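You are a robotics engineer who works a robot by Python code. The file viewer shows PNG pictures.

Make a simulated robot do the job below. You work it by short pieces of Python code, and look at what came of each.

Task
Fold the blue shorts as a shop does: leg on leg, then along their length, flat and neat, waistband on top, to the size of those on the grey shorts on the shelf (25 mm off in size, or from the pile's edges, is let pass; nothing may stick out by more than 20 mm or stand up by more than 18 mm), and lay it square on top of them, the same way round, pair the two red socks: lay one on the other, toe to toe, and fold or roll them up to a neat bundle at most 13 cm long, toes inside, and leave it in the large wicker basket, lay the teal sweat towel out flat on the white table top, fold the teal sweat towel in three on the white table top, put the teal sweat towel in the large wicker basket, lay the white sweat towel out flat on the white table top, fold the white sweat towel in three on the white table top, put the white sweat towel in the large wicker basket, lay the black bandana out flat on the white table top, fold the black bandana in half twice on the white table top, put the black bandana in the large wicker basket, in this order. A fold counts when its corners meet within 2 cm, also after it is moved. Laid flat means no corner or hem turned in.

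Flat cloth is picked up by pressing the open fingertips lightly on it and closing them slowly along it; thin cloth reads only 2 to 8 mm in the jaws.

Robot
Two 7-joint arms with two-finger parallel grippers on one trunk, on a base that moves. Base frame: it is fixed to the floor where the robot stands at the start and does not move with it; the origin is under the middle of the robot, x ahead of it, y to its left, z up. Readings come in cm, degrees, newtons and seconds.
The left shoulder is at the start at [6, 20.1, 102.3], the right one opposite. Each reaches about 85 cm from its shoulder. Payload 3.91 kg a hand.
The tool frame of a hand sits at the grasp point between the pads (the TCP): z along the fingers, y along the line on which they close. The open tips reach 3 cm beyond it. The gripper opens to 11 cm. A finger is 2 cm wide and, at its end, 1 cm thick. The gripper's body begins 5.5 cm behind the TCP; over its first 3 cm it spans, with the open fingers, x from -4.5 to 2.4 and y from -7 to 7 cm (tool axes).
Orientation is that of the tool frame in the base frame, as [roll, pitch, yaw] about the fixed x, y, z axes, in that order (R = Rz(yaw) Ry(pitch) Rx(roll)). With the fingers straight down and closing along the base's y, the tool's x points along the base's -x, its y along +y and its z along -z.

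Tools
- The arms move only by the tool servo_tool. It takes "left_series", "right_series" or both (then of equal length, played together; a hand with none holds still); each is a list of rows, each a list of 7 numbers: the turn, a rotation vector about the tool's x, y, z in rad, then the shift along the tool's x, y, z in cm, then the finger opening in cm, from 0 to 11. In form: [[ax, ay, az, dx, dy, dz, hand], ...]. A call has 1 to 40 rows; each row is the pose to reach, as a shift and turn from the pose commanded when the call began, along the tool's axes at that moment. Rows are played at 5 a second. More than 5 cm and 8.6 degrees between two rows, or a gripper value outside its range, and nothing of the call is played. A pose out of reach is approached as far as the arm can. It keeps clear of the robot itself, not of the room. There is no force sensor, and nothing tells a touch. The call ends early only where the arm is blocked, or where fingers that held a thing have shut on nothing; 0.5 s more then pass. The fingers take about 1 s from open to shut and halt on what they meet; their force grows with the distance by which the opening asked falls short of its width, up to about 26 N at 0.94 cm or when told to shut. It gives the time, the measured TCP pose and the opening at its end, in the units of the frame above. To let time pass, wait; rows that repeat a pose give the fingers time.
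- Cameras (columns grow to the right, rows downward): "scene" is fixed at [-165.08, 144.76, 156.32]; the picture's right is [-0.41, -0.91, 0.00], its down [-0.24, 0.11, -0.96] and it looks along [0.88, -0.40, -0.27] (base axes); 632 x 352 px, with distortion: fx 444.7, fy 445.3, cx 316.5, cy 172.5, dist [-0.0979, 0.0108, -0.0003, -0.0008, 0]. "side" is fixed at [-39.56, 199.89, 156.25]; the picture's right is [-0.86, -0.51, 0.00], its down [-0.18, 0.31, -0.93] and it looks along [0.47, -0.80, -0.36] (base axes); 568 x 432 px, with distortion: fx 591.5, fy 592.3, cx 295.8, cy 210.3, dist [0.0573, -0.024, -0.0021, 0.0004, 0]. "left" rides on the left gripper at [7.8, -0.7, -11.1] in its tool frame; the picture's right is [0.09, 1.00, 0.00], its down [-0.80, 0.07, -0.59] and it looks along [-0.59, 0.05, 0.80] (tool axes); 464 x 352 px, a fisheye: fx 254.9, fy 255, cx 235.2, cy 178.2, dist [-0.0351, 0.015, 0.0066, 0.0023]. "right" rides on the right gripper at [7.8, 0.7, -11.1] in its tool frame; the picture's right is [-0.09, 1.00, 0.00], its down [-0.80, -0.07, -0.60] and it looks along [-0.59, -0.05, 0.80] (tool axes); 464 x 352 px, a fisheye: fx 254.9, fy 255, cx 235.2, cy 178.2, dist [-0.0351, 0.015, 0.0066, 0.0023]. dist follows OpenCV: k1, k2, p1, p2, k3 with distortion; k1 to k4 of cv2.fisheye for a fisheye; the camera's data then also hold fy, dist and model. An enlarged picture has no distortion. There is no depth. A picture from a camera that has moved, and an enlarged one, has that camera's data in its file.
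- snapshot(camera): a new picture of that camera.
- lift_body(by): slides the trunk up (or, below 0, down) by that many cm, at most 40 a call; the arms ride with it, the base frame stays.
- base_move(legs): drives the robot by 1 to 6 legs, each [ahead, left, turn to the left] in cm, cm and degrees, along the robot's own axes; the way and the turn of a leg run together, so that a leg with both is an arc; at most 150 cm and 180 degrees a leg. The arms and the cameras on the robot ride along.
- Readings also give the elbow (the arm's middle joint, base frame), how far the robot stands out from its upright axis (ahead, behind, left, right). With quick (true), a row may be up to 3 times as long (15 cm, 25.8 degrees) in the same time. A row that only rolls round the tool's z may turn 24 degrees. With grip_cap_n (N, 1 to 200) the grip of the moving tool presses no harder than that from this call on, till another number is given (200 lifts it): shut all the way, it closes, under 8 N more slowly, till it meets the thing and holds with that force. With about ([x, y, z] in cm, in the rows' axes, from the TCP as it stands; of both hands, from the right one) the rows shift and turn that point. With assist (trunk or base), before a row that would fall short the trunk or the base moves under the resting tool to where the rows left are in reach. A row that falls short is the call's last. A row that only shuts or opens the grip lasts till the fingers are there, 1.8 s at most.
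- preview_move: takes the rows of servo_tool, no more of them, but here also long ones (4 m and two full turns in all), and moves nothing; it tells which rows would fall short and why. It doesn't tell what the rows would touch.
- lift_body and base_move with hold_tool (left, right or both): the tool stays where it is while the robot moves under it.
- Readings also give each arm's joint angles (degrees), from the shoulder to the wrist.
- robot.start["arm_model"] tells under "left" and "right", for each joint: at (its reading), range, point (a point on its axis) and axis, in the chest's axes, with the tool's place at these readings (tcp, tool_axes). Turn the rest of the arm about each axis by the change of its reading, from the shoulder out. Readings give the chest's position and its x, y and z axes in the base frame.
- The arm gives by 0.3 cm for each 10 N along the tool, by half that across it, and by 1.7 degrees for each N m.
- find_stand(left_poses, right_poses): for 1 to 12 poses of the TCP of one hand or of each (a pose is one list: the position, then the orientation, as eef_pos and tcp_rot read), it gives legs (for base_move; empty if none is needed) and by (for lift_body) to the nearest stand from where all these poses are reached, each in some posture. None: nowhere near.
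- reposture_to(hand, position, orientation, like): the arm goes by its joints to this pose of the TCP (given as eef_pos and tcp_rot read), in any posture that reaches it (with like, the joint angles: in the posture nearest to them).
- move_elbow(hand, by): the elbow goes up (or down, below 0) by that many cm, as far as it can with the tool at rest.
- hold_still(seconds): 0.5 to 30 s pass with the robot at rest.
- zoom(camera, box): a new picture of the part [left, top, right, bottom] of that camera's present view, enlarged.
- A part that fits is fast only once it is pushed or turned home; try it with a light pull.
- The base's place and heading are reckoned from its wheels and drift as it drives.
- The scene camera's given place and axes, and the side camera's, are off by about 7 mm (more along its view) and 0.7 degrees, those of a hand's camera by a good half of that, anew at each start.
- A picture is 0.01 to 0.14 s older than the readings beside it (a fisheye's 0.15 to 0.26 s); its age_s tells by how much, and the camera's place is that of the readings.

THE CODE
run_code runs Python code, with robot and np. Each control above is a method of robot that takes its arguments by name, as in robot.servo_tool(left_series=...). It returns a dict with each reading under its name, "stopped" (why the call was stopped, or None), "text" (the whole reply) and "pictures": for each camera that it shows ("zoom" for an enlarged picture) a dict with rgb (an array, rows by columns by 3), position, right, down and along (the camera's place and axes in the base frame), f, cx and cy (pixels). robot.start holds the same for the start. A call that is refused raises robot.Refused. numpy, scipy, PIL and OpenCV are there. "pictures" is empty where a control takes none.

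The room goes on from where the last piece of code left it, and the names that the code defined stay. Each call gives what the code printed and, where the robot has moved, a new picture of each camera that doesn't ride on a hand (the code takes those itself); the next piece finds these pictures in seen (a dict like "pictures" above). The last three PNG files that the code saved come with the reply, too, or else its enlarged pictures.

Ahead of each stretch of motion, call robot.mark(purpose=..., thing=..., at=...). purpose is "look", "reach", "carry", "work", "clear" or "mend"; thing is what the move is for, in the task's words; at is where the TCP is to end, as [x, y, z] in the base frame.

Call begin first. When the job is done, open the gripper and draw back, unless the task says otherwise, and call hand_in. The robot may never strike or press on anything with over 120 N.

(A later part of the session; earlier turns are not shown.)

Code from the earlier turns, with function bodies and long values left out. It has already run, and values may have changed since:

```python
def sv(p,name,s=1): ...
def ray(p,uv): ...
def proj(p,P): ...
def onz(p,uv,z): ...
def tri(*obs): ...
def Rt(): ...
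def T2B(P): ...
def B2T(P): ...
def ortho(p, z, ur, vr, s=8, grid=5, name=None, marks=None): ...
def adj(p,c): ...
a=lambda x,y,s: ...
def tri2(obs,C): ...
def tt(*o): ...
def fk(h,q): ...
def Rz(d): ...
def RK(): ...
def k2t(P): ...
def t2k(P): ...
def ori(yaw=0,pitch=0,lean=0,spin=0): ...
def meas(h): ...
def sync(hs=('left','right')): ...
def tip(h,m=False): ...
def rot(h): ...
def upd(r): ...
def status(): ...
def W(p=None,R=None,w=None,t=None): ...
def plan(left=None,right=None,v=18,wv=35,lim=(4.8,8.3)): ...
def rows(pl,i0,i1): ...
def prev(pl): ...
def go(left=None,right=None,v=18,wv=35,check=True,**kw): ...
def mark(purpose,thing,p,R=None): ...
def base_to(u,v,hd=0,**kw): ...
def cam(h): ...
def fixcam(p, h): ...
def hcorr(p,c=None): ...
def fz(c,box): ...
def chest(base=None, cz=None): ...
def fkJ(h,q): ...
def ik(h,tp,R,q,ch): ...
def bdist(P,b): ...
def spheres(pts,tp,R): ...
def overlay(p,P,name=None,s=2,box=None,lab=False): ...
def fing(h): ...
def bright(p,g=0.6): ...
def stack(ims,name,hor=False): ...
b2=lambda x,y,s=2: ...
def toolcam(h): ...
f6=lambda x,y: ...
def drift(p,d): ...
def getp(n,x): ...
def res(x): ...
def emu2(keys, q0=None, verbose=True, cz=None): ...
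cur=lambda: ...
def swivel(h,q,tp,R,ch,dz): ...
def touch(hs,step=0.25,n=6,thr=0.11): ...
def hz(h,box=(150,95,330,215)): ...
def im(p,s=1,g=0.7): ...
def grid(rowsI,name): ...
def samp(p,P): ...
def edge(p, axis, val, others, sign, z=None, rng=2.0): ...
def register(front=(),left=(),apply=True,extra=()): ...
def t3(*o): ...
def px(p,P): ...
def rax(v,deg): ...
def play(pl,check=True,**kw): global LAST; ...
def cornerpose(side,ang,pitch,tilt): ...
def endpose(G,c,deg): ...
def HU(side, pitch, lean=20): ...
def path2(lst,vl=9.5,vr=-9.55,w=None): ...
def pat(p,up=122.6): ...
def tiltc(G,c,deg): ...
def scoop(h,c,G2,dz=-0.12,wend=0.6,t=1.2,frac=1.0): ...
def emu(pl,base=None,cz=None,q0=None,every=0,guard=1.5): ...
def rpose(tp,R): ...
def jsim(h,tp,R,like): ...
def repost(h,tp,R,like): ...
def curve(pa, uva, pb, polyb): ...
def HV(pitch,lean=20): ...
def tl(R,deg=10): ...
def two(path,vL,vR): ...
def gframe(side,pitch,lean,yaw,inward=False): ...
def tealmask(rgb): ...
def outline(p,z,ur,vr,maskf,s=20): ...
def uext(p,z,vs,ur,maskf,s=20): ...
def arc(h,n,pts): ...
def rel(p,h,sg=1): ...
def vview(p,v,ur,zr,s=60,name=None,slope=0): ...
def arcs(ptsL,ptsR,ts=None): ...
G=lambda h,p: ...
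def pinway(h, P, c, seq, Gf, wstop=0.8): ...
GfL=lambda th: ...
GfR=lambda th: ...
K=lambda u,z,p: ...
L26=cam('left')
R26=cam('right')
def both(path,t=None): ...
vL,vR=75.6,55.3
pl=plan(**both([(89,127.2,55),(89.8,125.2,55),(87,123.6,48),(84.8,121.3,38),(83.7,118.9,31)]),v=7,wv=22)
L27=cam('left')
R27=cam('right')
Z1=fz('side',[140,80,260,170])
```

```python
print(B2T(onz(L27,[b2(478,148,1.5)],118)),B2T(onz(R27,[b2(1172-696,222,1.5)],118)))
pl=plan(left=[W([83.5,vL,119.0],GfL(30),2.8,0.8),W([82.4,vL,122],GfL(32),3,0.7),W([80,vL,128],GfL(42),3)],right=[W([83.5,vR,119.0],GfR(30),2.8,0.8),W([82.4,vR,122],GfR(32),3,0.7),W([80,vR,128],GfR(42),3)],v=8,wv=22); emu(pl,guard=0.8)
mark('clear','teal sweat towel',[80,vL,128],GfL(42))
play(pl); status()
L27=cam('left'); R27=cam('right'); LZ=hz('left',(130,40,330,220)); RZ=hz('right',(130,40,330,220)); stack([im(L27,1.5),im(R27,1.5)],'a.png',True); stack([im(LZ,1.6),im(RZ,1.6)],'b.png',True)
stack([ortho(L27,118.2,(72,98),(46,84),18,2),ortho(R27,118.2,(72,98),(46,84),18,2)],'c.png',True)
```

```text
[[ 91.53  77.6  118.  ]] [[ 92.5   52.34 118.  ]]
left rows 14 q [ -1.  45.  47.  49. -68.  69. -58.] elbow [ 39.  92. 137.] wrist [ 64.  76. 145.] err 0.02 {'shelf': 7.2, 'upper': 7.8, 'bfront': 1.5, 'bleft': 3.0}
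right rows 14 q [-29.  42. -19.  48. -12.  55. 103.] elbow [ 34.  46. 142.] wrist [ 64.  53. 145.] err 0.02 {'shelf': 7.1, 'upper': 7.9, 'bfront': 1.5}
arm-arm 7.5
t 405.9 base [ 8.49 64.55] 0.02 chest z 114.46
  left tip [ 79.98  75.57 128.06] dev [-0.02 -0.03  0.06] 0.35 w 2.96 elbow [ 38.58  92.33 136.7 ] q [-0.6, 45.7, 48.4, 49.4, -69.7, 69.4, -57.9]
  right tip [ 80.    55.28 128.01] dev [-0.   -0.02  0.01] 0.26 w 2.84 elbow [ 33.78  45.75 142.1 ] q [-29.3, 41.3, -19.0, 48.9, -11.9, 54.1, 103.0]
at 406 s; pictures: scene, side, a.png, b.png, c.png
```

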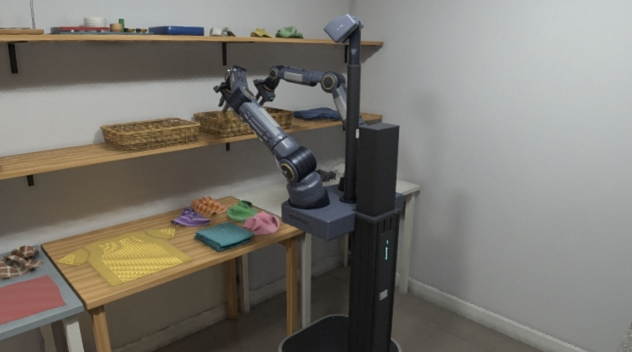

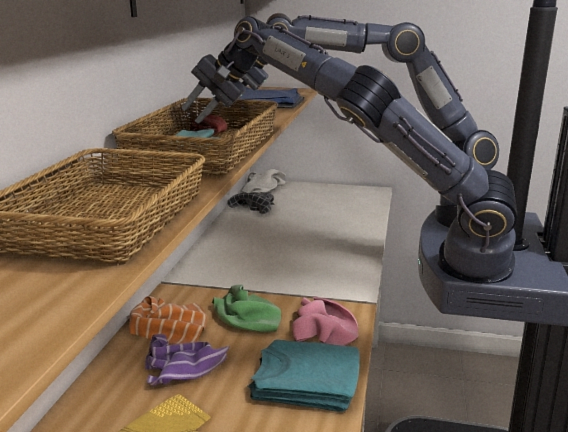

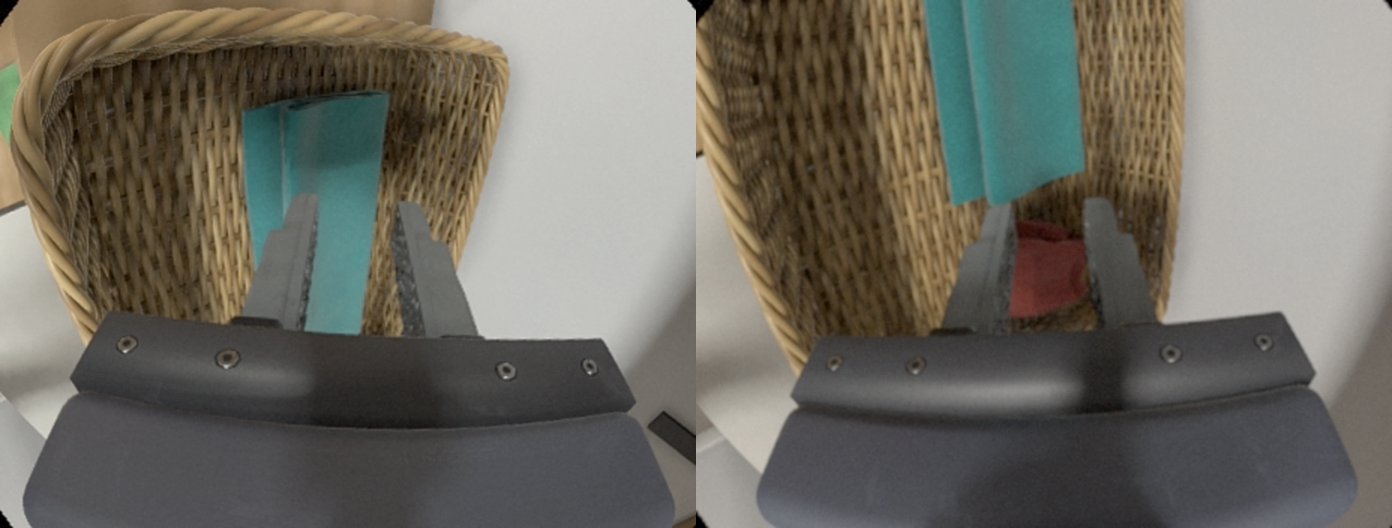

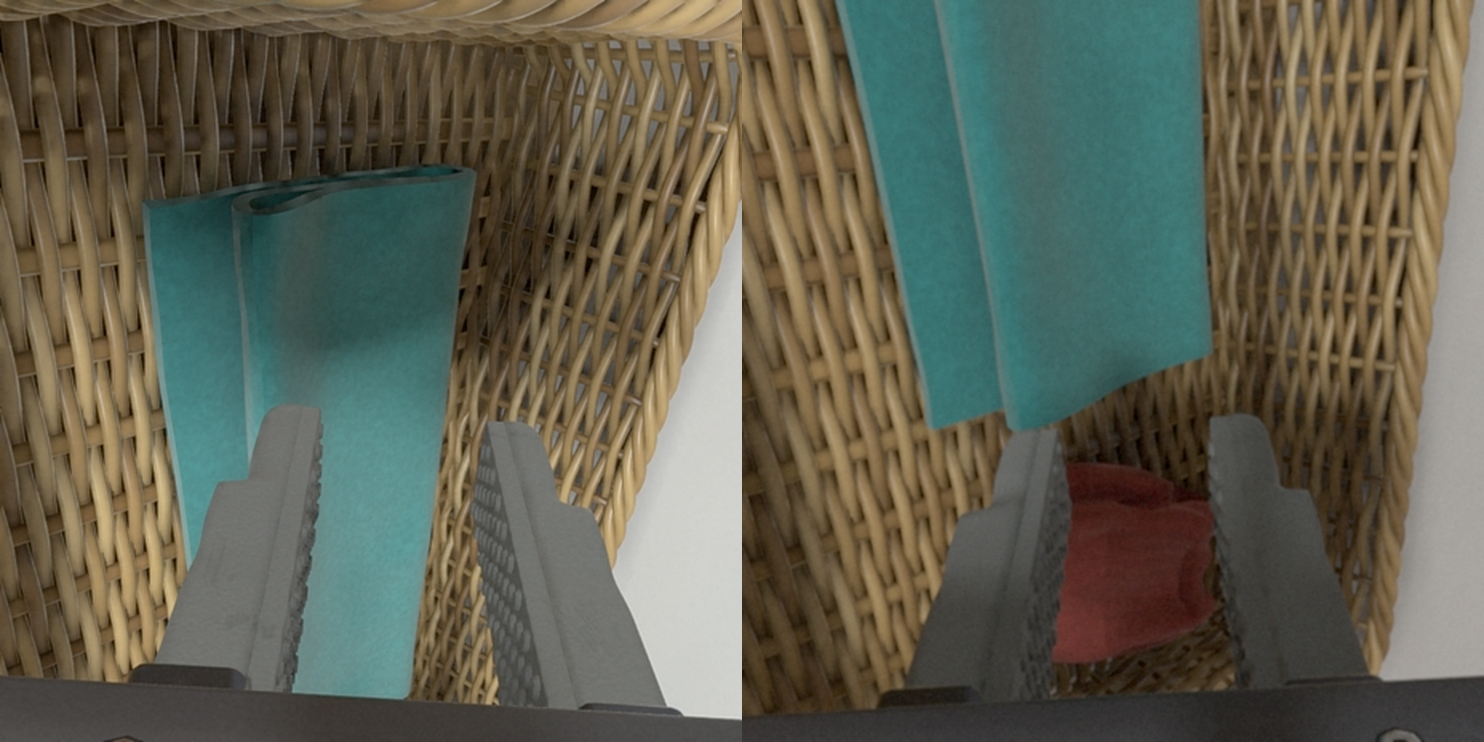

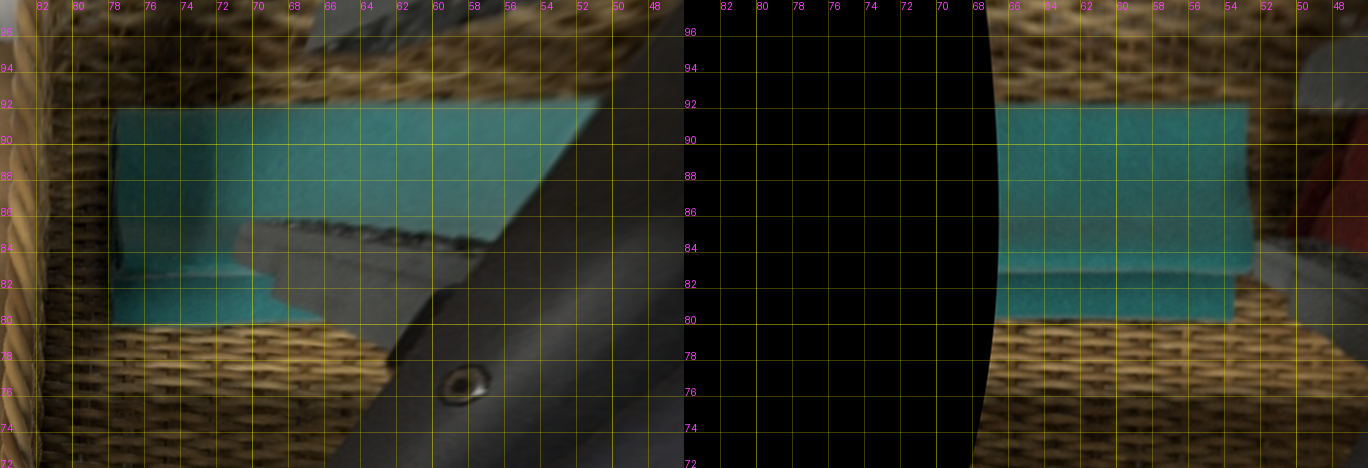

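```python
for nm,p,uv,zs in [('hemL',LZ,b2(146,203,1.6),(117.1,117.4)),('ap1L',LZ,b2(233,212,1.6),(118,118.5)),('ap2L',LZ,b2(474,174,1.6),(117.7,118.2)),('hemR',RZ,b2(931-742,429,1.6),(117.1,117.4)),('ap1R',RZ,b2(1006-742,422,1.6),(118,118.5)),('ap2R',RZ,b2(1210-742,352,1.6),(117.7,118.2))]:
    print(nm,[B2T(onz(p,[uv],z))[0].round(2) for z in zs])
print(B2T(LZ['position']),B2T(RZ['position']))
LZ2=hz('left',(155,50,275,90)); sv(LZ2,'a.png',2.5)
Z1=fz('side',[170,110,235,150]); sv(Z1,'b.png',2)
vview(LZ2,77.7,(78,94),(115,122),70,'c.png')
```

```text
hemL [array([ 80.64,  77.44, 117.1 ]), array([ 80.49,  77.53, 117.4 ])]
ap1L [array([ 82.71,  77.21, 118.  ]), array([ 82.4 ,  77.38, 118.5 ])]
ap2L [array([ 92.58,  77.24, 117.7 ]), array([ 92.02,  77.4 , 118.2 ])]
hemR [array([ 80.73,  53.06, 117.1 ]), array([ 80.59,  53.18, 117.4 ])]
ap1R [array([ 82.93,  52.8 , 118.  ]), array([ 82.64,  53.01, 118.5 ])]
ap2R [array([ 92.77,  52.51, 117.7 ]), array([ 92.26,  52.72, 118.2 ])]
[ 70.53  83.71 137.45] [ 70.62  61.8  139.5 ]
at 406 s; pictures: a.png, b.png, c.png
```

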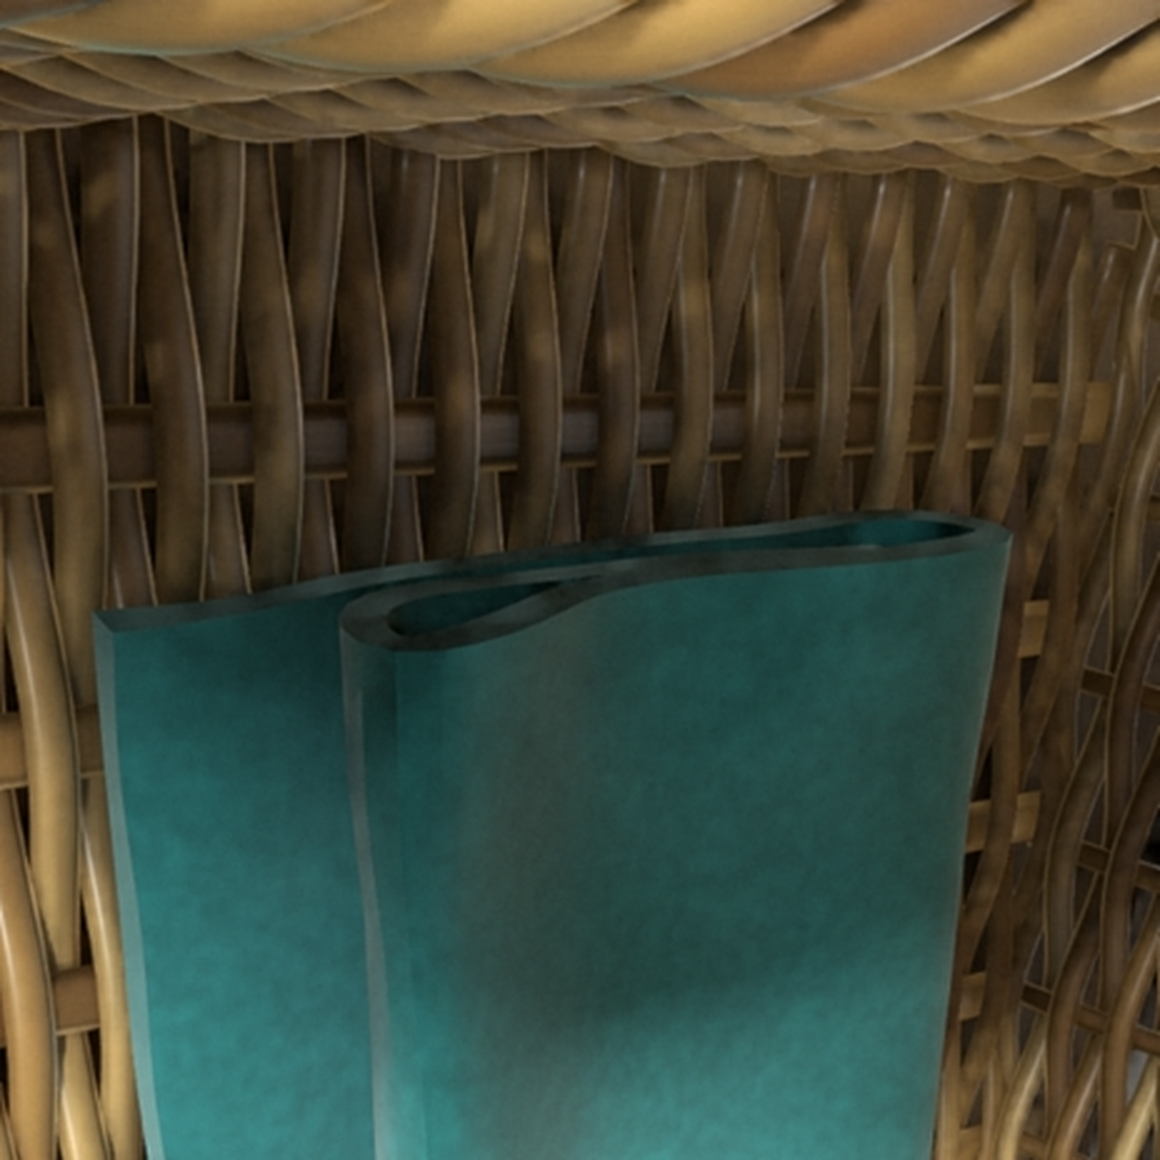

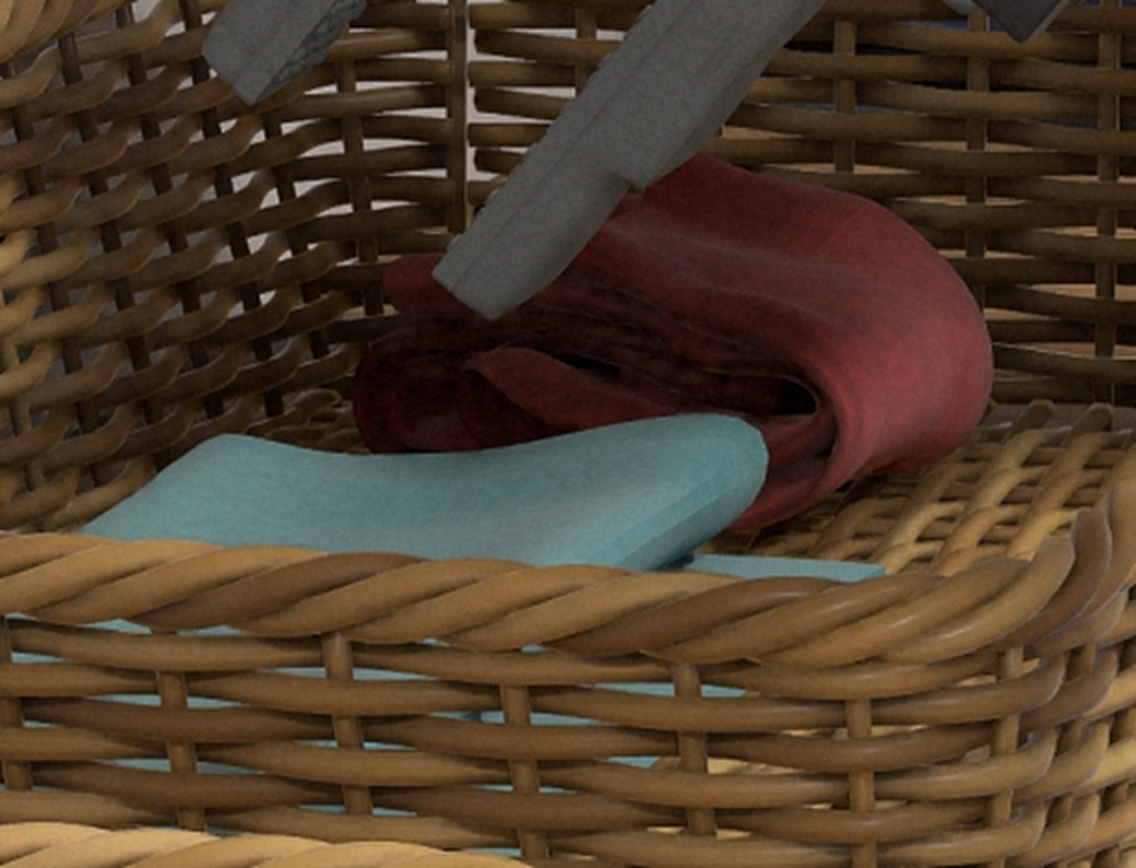

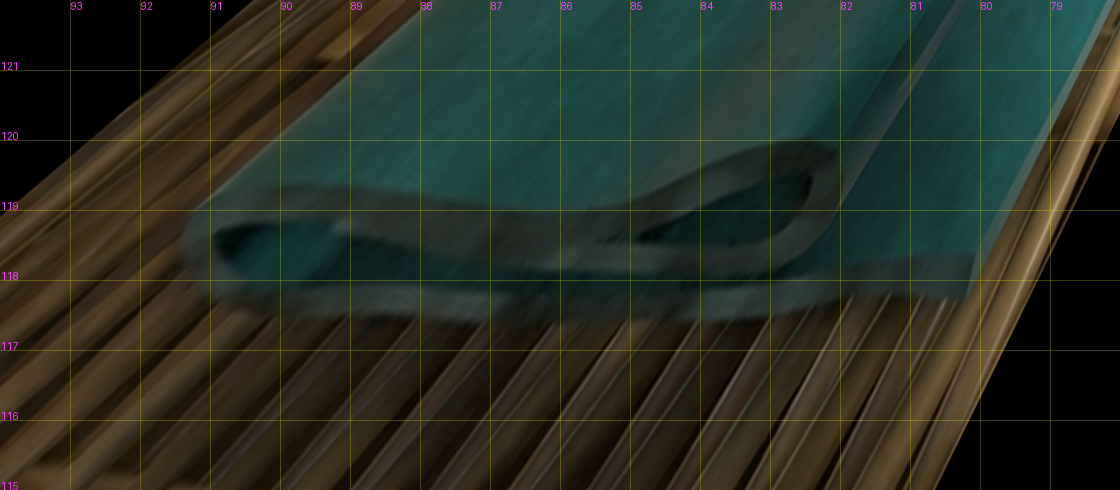

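```python
RZ2=hz('right',(170,110,300,180)); sv(RZ2,'a.png',2.5)
print('hemR',t3((Z1,b2(883,566)),(RZ,b2(931-742,429,1.6))))
print('loopR',t3((Z1,b2(764,445)),(RZ,b2(1008-742,425,1.6))))
print('ap2R',t3((Z1,b2(215,437)),(RZ,b2(1210-742,352,1.6))))
vview(Z1,53.1,(78,94),(115,122),70,'c.png')
```

```text
hemR (array([ 80.48,  53.11, 117.25]), [0.17, 0.17])
loopR (array([ 82.23,  53.13, 119.06]), [0.13, 0.13])
ap2R (array([ 91.19,  53.06, 118.88]), [0.27, 0.27])
at 406 s; pictures: a.png, c.png
```

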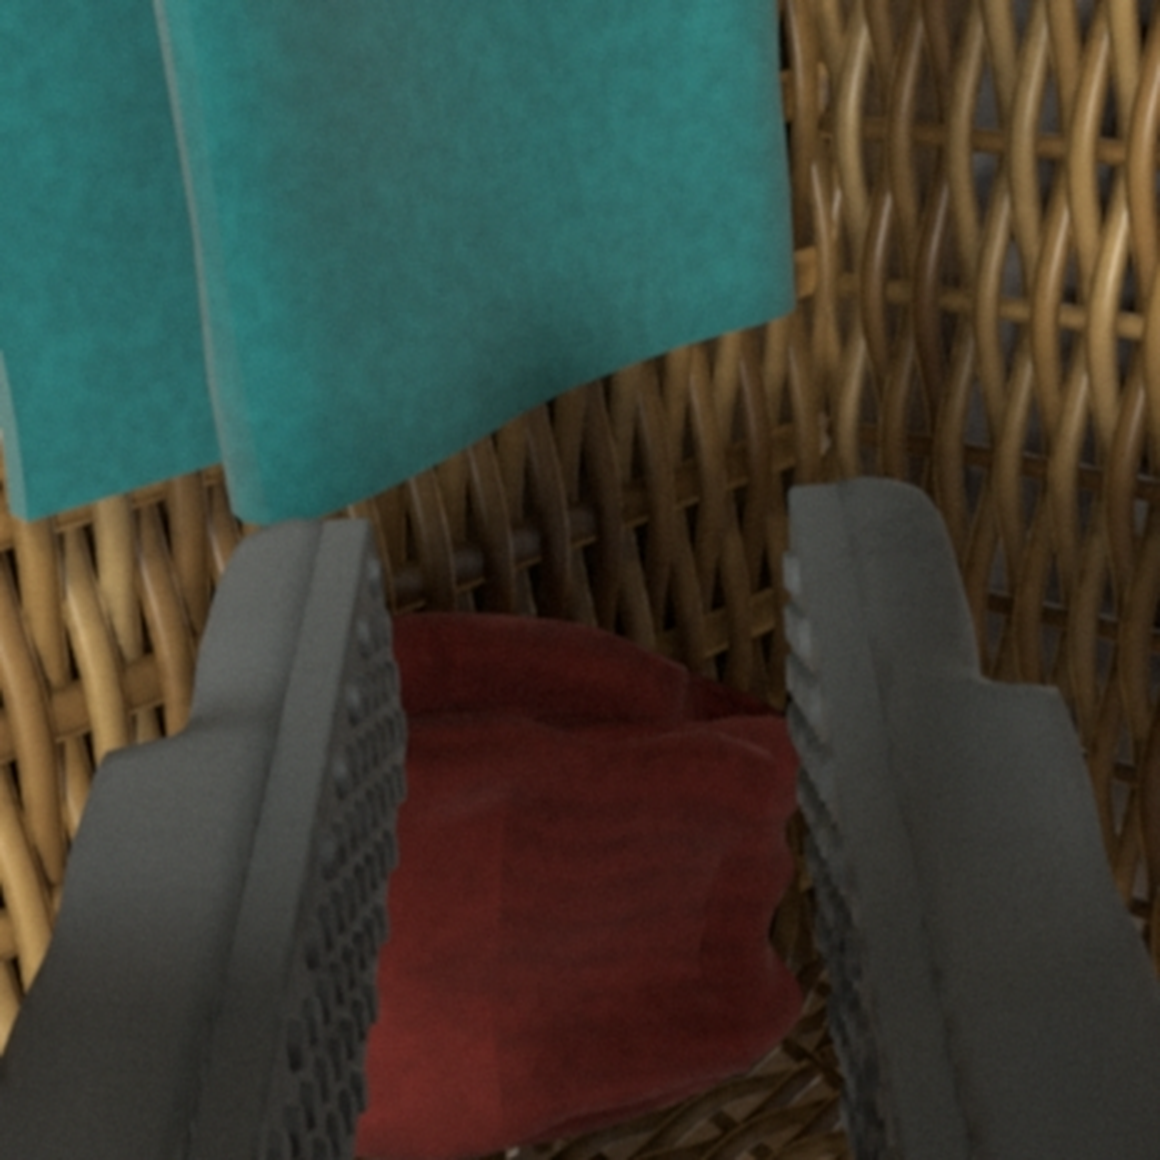

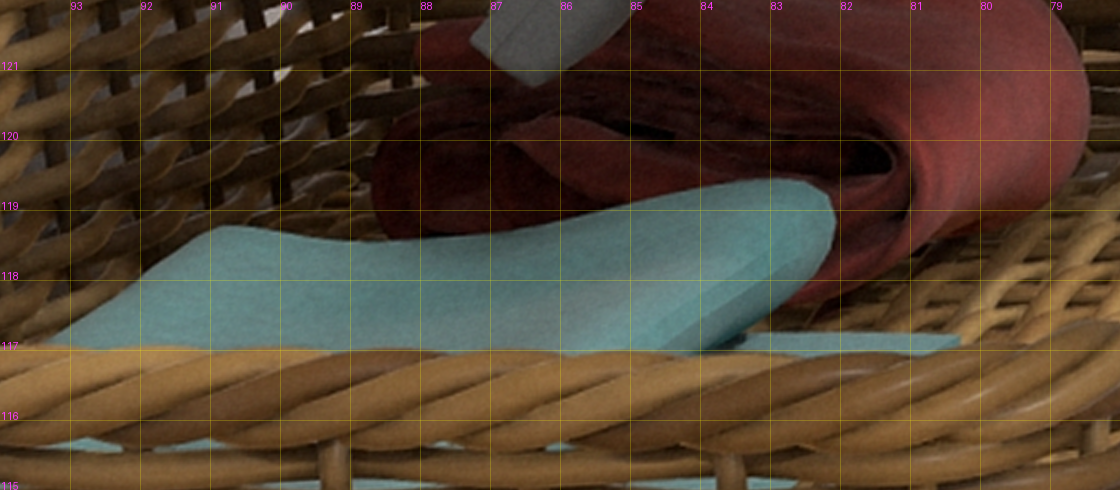

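```python
def nearway(h,P,seq,Gf,wstop=0.6):
    # P: pad edge of the near finger, kept at P+d
    out=[]
    for d,th,w,t in seq:
        y=np.array([np.cos(np.radians(th)),0,np.sin(np.radians(th))])
        out.append(W(P+np.array(d)+max(w,wstop)/2*y,Gf(th),w,t))
    return out
PL=np.array([82.9,75.4,118.1]); PR=np.array([82.8,55.4,117.95])
seq=[((-1.3,0,2.5),32,3.2,None),((-1.1,0,0),30,3.2,0.6),((0,0,0),30,3.2,0.6)]
pl=plan(left=nearway('left',PL,seq,GfL),right=nearway('right',PR,seq,GfR),v=8,wv=22); emu(pl,guard=0.8)
mark('mend','teal sweat towel',PL+[0.3,0,0.15],GfL(30))
play(pl); status()
LZ=hz('left',(150,60,320,210)); RZ=hz('right',(150,60,320,210)); A_=stack([im(LZ,1.3),im(RZ,1.3)],'a.png',True)
```

```text
left rows 13 q [ -7.  63.  47.  24. -68.  78. -71.] elbow [ 44.  86. 130.] wrist [ 73.  76. 139.] err 0.04 {'shelf': 7.4, 'bfront': 1.4, 'bleft': 3.2}
right rows 13 q [-20.  61. -15.  24.  -7.  70.  99.] elbow [ 42.  48. 133.] wrist [ 72.  53. 139.] err 0.04 {'shelf': 7.1, 'bfront': 1.3}
arm-arm 7.3
t 409.6 base [ 8.49 64.55] 0.02 chest z 114.46
  left tip [ 84.27  75.35 118.96] dev [-0.02 -0.05  0.06] 0.33 w 3.26 elbow [ 44.01  86.76 130.6 ] q [-6.5, 61.8, 44.9, 26.1, -66.5, 77.1, -70.2]
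  right tip [ 84.29  55.34 118.76] dev [ 0.1  -0.06  0.01] 0.23 w 3.14 elbow [ 41.87  47.73 133.8 ] q [-19.8, 59.8, -15.5, 25.2, -6.6, 69.2, 99.0]
at 410 s; pictures: scene, side, a.png
```

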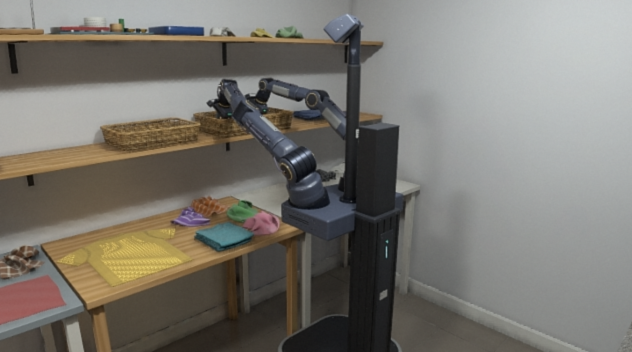

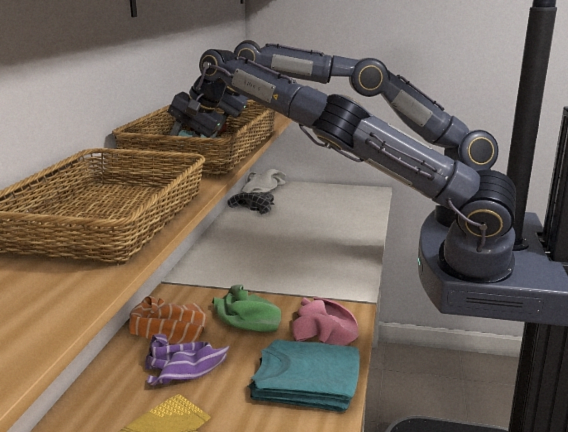

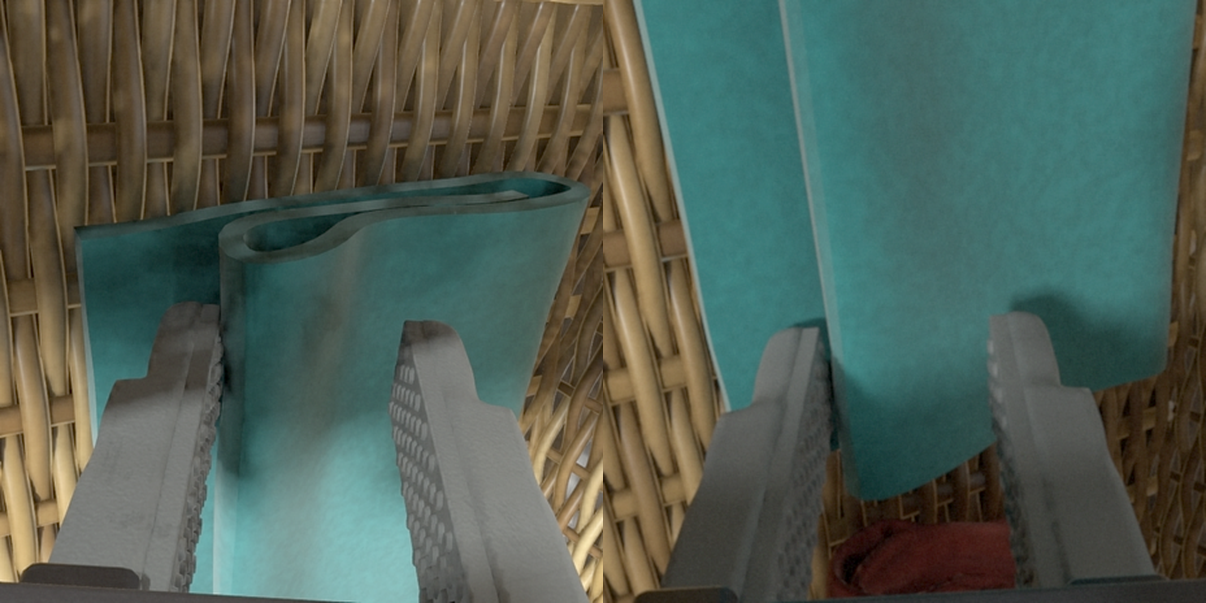

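```python
seq=[((0.4,0,-0.1),30,2.2,0.6),((0.4,0,-0.05),30,1.0,0.7),((0.4,0,0),30,0,0.6)]
try: go(left=nearway('left',PL,seq,GfL),right=nearway('right',PR,seq,GfR),v=8,wv=22)
except RuntimeError as e: print(e)
status()
LZ=hz('left',(150,60,320,210)); RZ=hz('right',(150,60,320,210)); A_=stack([im(LZ,1.3),im(RZ,1.3)],'a.png',True)
```

```text
t 412.9 base [ 8.49 64.55] 0.02 chest z 114.51
  left tip [ 83.57  75.33 118.32] dev [ 0.01 -0.07  0.07] 0.38 w 0.43 elbow [ 43.8   88.13 130.8 ] q [-4.1, 60.6, 47.7, 31.6, -69.1, 76.5, -67.2]
  right tip [ 83.57  55.37 118.1 ] dev [ 0.11 -0.03  0.  ] 0.35 w 0.47 elbow [ 40.96  47.33 135.1 ] q [-20.6, 57.3, -15.7, 31.4, -6.7, 65.7, 99.5]
at 413 s; pictures: scene, side, a.png
```

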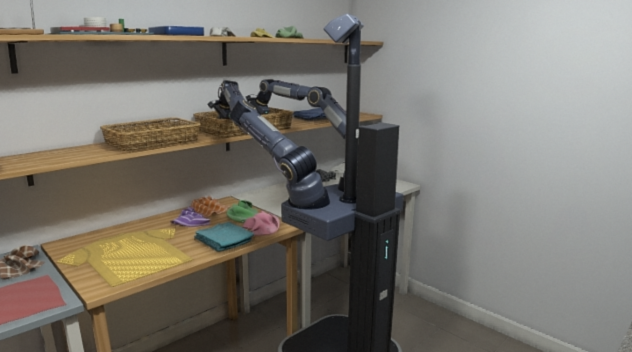

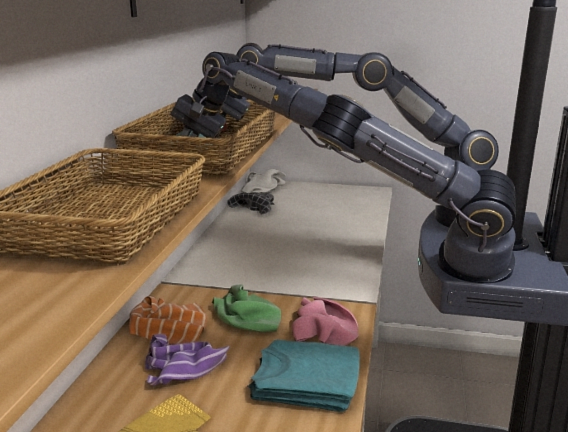

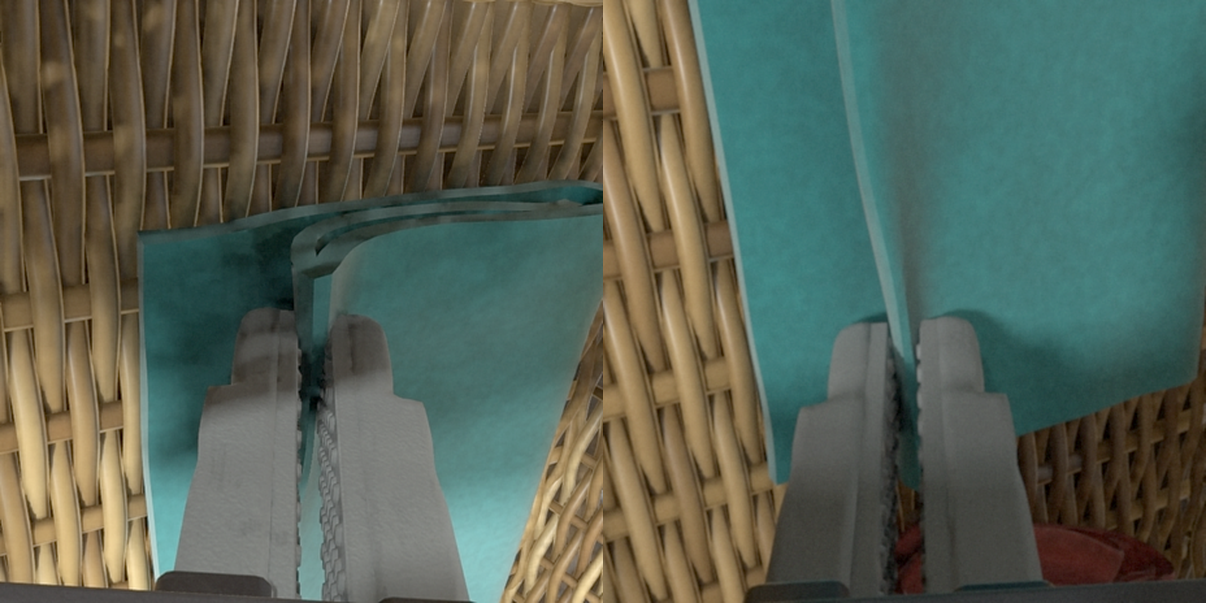

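```python
vL,vR=75.4,55.4
pl=plan(**both([(84.5,125,48),(81,135,60),(73,142,66),(62,146.5,64),(52,146,55)]),v=13,wv=25); q=emu(pl,guard=1.2)
mark('mend','teal sweat towel',[52,75.4,146],GfL(55))
play(pl); status()
Z1=fz('side',[240,10,400,150]); L27=cam('left'); R27=cam('right'); stack([im(L27,1.5),im(R27,1.5)],'a.png',True); sv(Z1,'b.png',2)
```

```text
left rows 23 q [ 10.  -5.  57.  82. -45.  71. -50.] elbow [ 12.  96. 146.] wrist [ 33.  76. 159.] err 0.05 {'shelf': 7.0, 'upper': 4.9, 'bfront': 1.9, 'bleft': 3.2}
right rows 23 q [-84.  -1. -30.  81. -50.  73. 134.] elbow [ 15.  32. 146.] wrist [ 33.  53. 159.] err 0.05 {'shelf': 6.8, 'upper': 4.9, 'bfront': 1.9}
arm-arm 7.2
t 418.1 base [ 8.49 64.55] 0.02 chest z 114.41
  left tip [ 51.91  75.38 146.01] dev [-0.09 -0.02  0.01] 0.19 w 0.41 elbow [ 12.26  95.92 146.2 ] q [5.8, -3.7, 53.9, 81.6, -46.5, 71.7, -49.4]
  right tip [ 51.94  55.35 145.98] dev [-0.06 -0.05 -0.02] 0.2 w 0.43 elbow [ 14.27  31.94 145.9 ] q [-81.7, -1.3, -28.2, 81.2, -49.7, 72.7, 133.6]
at 419 s; pictures: scene, side, a.png, b.png
```

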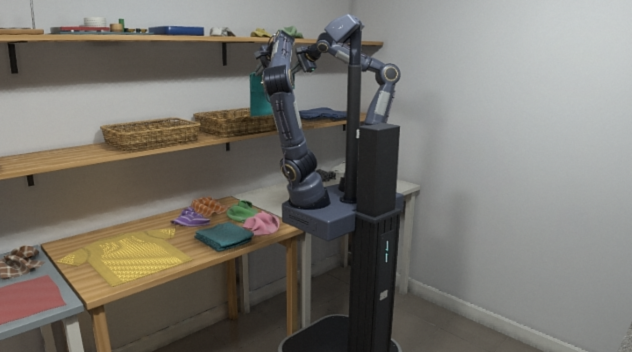

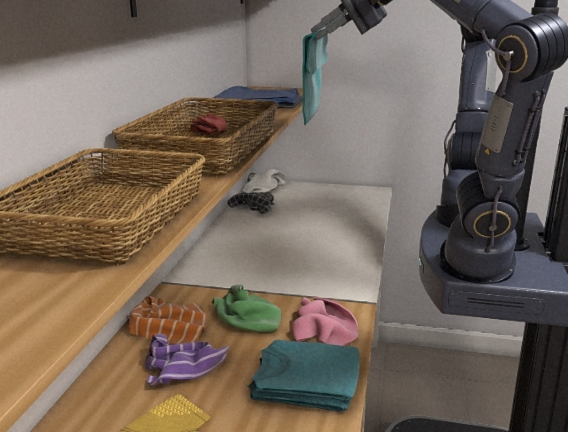

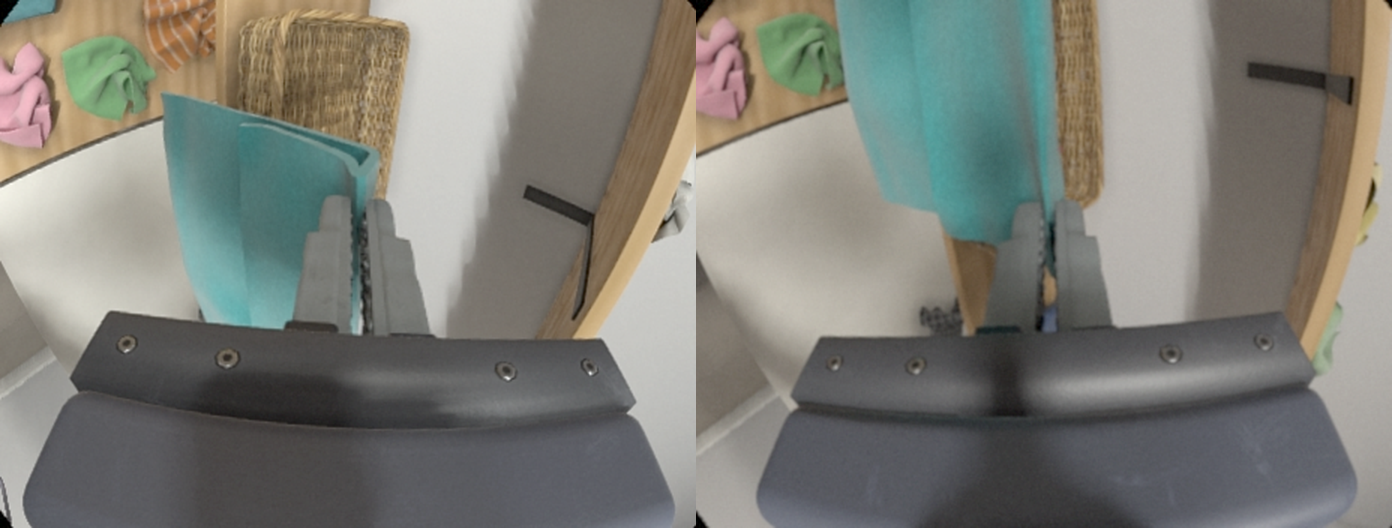

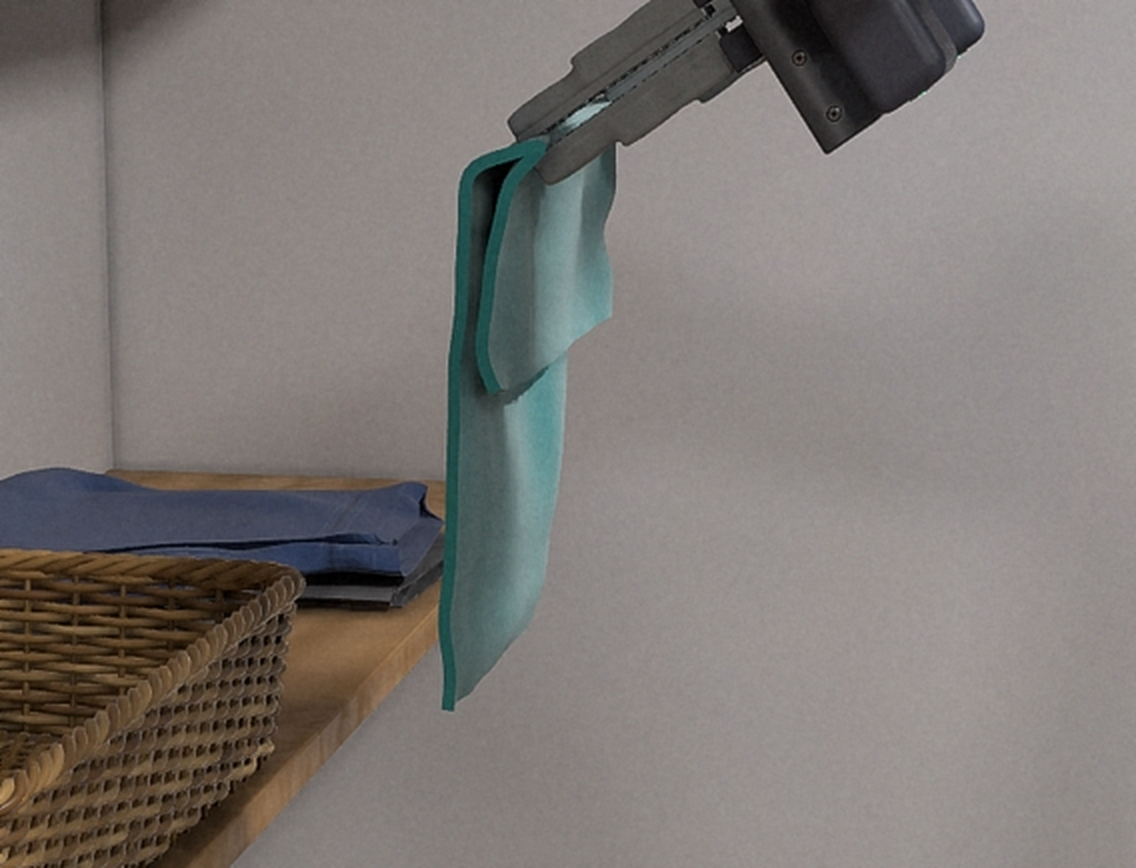

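```python
Z1=fz('side',[285,20,345,80]); vview(Z1,77.6,(48,58),(134,148),50,'a.png')
base_to(6.3,28.6,0); upd(robot.lift_body(by=-11.9)); sync(); status()
L28=cam('left'); R28=cam('right'); stack([im(L28,1.5),im(R28,1.5)],'b.png',True)
stack([ortho(L28,76,(28,70),(0,70),10,5),ortho(R28,76,(28,70),(0,70),10,5)],'c.png',True)
```

```text
t 425.2 base [ 6.04 28.73] 0.02 chest z 102.5
  left tip [ 49.57  39.91 134.21] dev [0. 0. 0.] 0.0 w 0.41 elbow [  9.99  60.38 134.3 ] q [6.2, -3.7, 54.4, 81.4, -46.6, 71.9, -49.4]
  right tip [ 49.69  19.94 134.16] dev [0. 0. 0.] 0.0 w 0.43 elbow [ 12.04  -3.5  134.  ] q [-82.7, -1.2, -29.3, 81.0, -49.6, 72.8, 133.5]
at 426 s; pictures: scene, side, a.png, b.png, c.png
```

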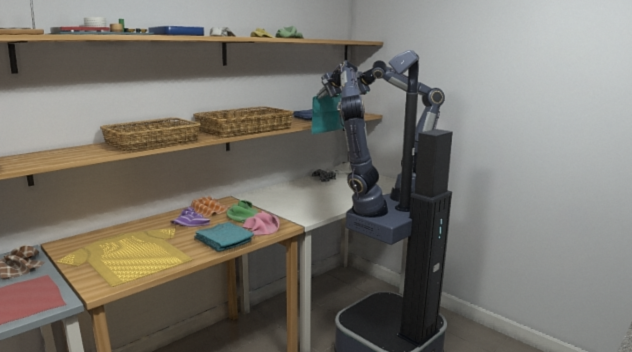

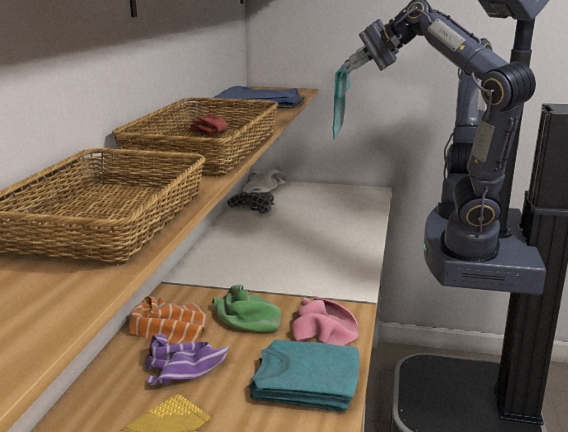

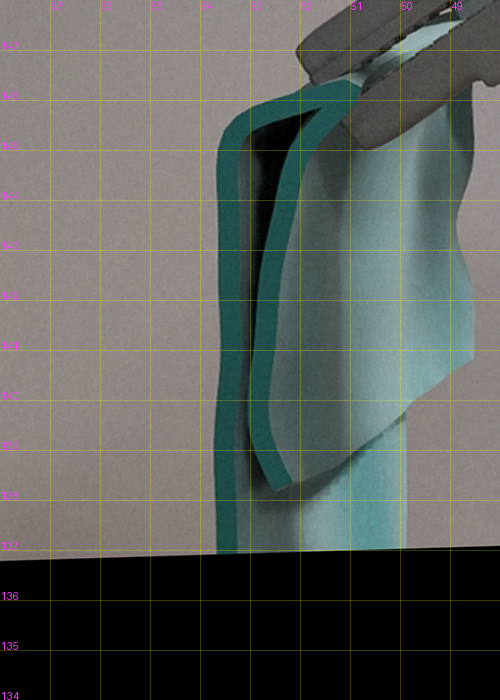

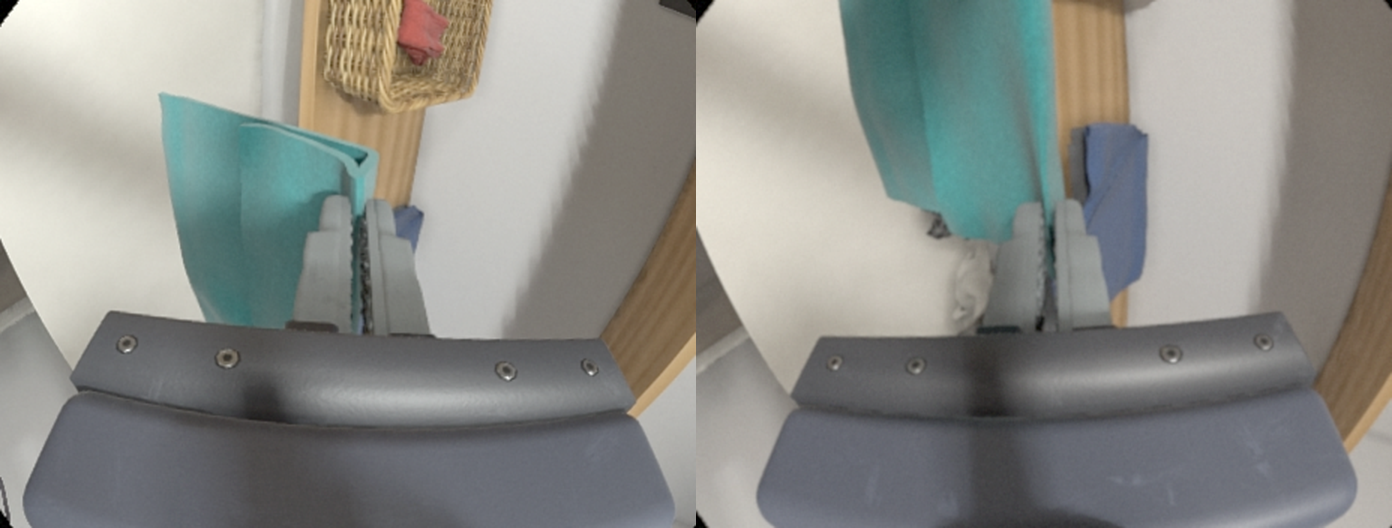

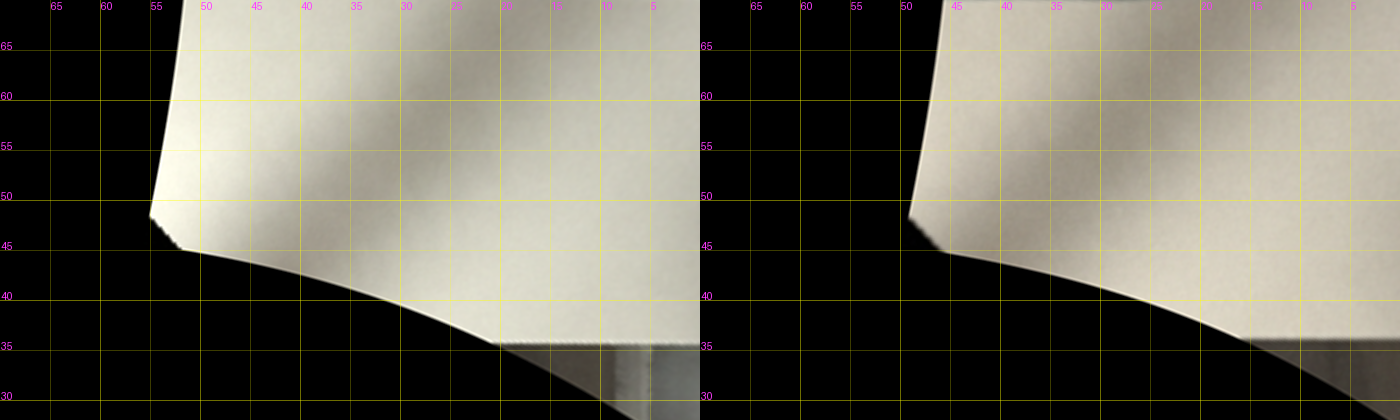

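```python
register([edge(L28,0,35.9,[-10,0,10,18],1),edge(R28,0,35.9,[-10,0,10],1)],[])
vL,vR=tip('left')[1],tip('right')[1]; print(vL,vR)
pl=plan(**both([(46,115,35),(43,97.5,15),(47,92.5,8),(56,83,3),(62,77.6,0)]),v=16,wv=30); q=emu(pl,guard=1.5)
mark('mend','teal sweat towel',[62,vL,77.6],GfL(0))
play(pl)
Z1=fz('side',[280,225,375,280]); A_=vview(Z1,42.1,(41,66),(75,81),45)
pl=plan(left=[W([62.9,vL,77.7],None,3.3,0.8),W([62.5,vL,82.5],None,None,0.7)],right=[W([62.9,vR,77.7],None,3.3,0.8),W([62.5,vR,82.5],None,None,0.7)],v=10); emu(pl)
play(pl); status()
Z1=fz('side',[280,215,375,280]); stack([A_,vview(Z1,42.1,(41,66),(75,81),45)],'a.png')
L28=cam('left'); R28=cam('right'); sv(Z1,'b.png',2)
stack([ortho(p,76.7,(38,68),(14,46),18,2) for p in (L28,R28,Z1)],'c.png',True)
```

```text
delta [-0.01  0.  ] 0.14 res [-0.3  -0.27 -0.25  0.3   0.27  0.25  0.  ]
40.03316352085552 20.06355082268998
left rows 23 q [  9.  62.  29.  78. -52.  60. -50.] elbow [ 41.  59. 116.] wrist [ 62.  41. 101.] err 0.03 {'shelf': 7.1}
right rows 23 q [-24.  61. -25.  77.   9.  47.  94.] elbow [ 39.  14. 122.] wrist [ 62.  18. 101.] err 0.04 {'shelf': 6.7}
arm-arm 7.2
left rows 10 q [  7.  57.  29.  76. -48.  65. -52.] elbow [ 40.  59. 119.] wrist [ 62.  41. 106.] err 0.03 {'shelf': 2.8, 'bfront': 5.4, 'bright': 5.5}
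right rows 10 q [-26.  56. -25.  76.   7.  53.  96.] elbow [ 38.  14. 124.] wrist [ 63.  18. 106.] err 0.03 {'shelf': 2.9}
arm-arm 7.2
t 434.0 base [ 5.96 28.73] 0.16 chest z 102.52
  left tip [62.6  40.09 82.43] dev [ 0.1   0.06 -0.07] 0.2 w 3.37 elbow [ 40.12  58.78 118.6 ] q [7.2, 57.1, 30.2, 76.1, -48.3, 65.2, -52.1]
  right tip [62.48 19.97 82.44] dev [-0.02 -0.09 -0.06] 0.12 w 3.38 elbow [ 37.42  13.67 124.4 ] q [-25.5, 56.1, -25.1, 76.4, 7.2, 53.2, 95.9]
at 434 s; pictures: scene, side, a.png, b.png, c.png
```

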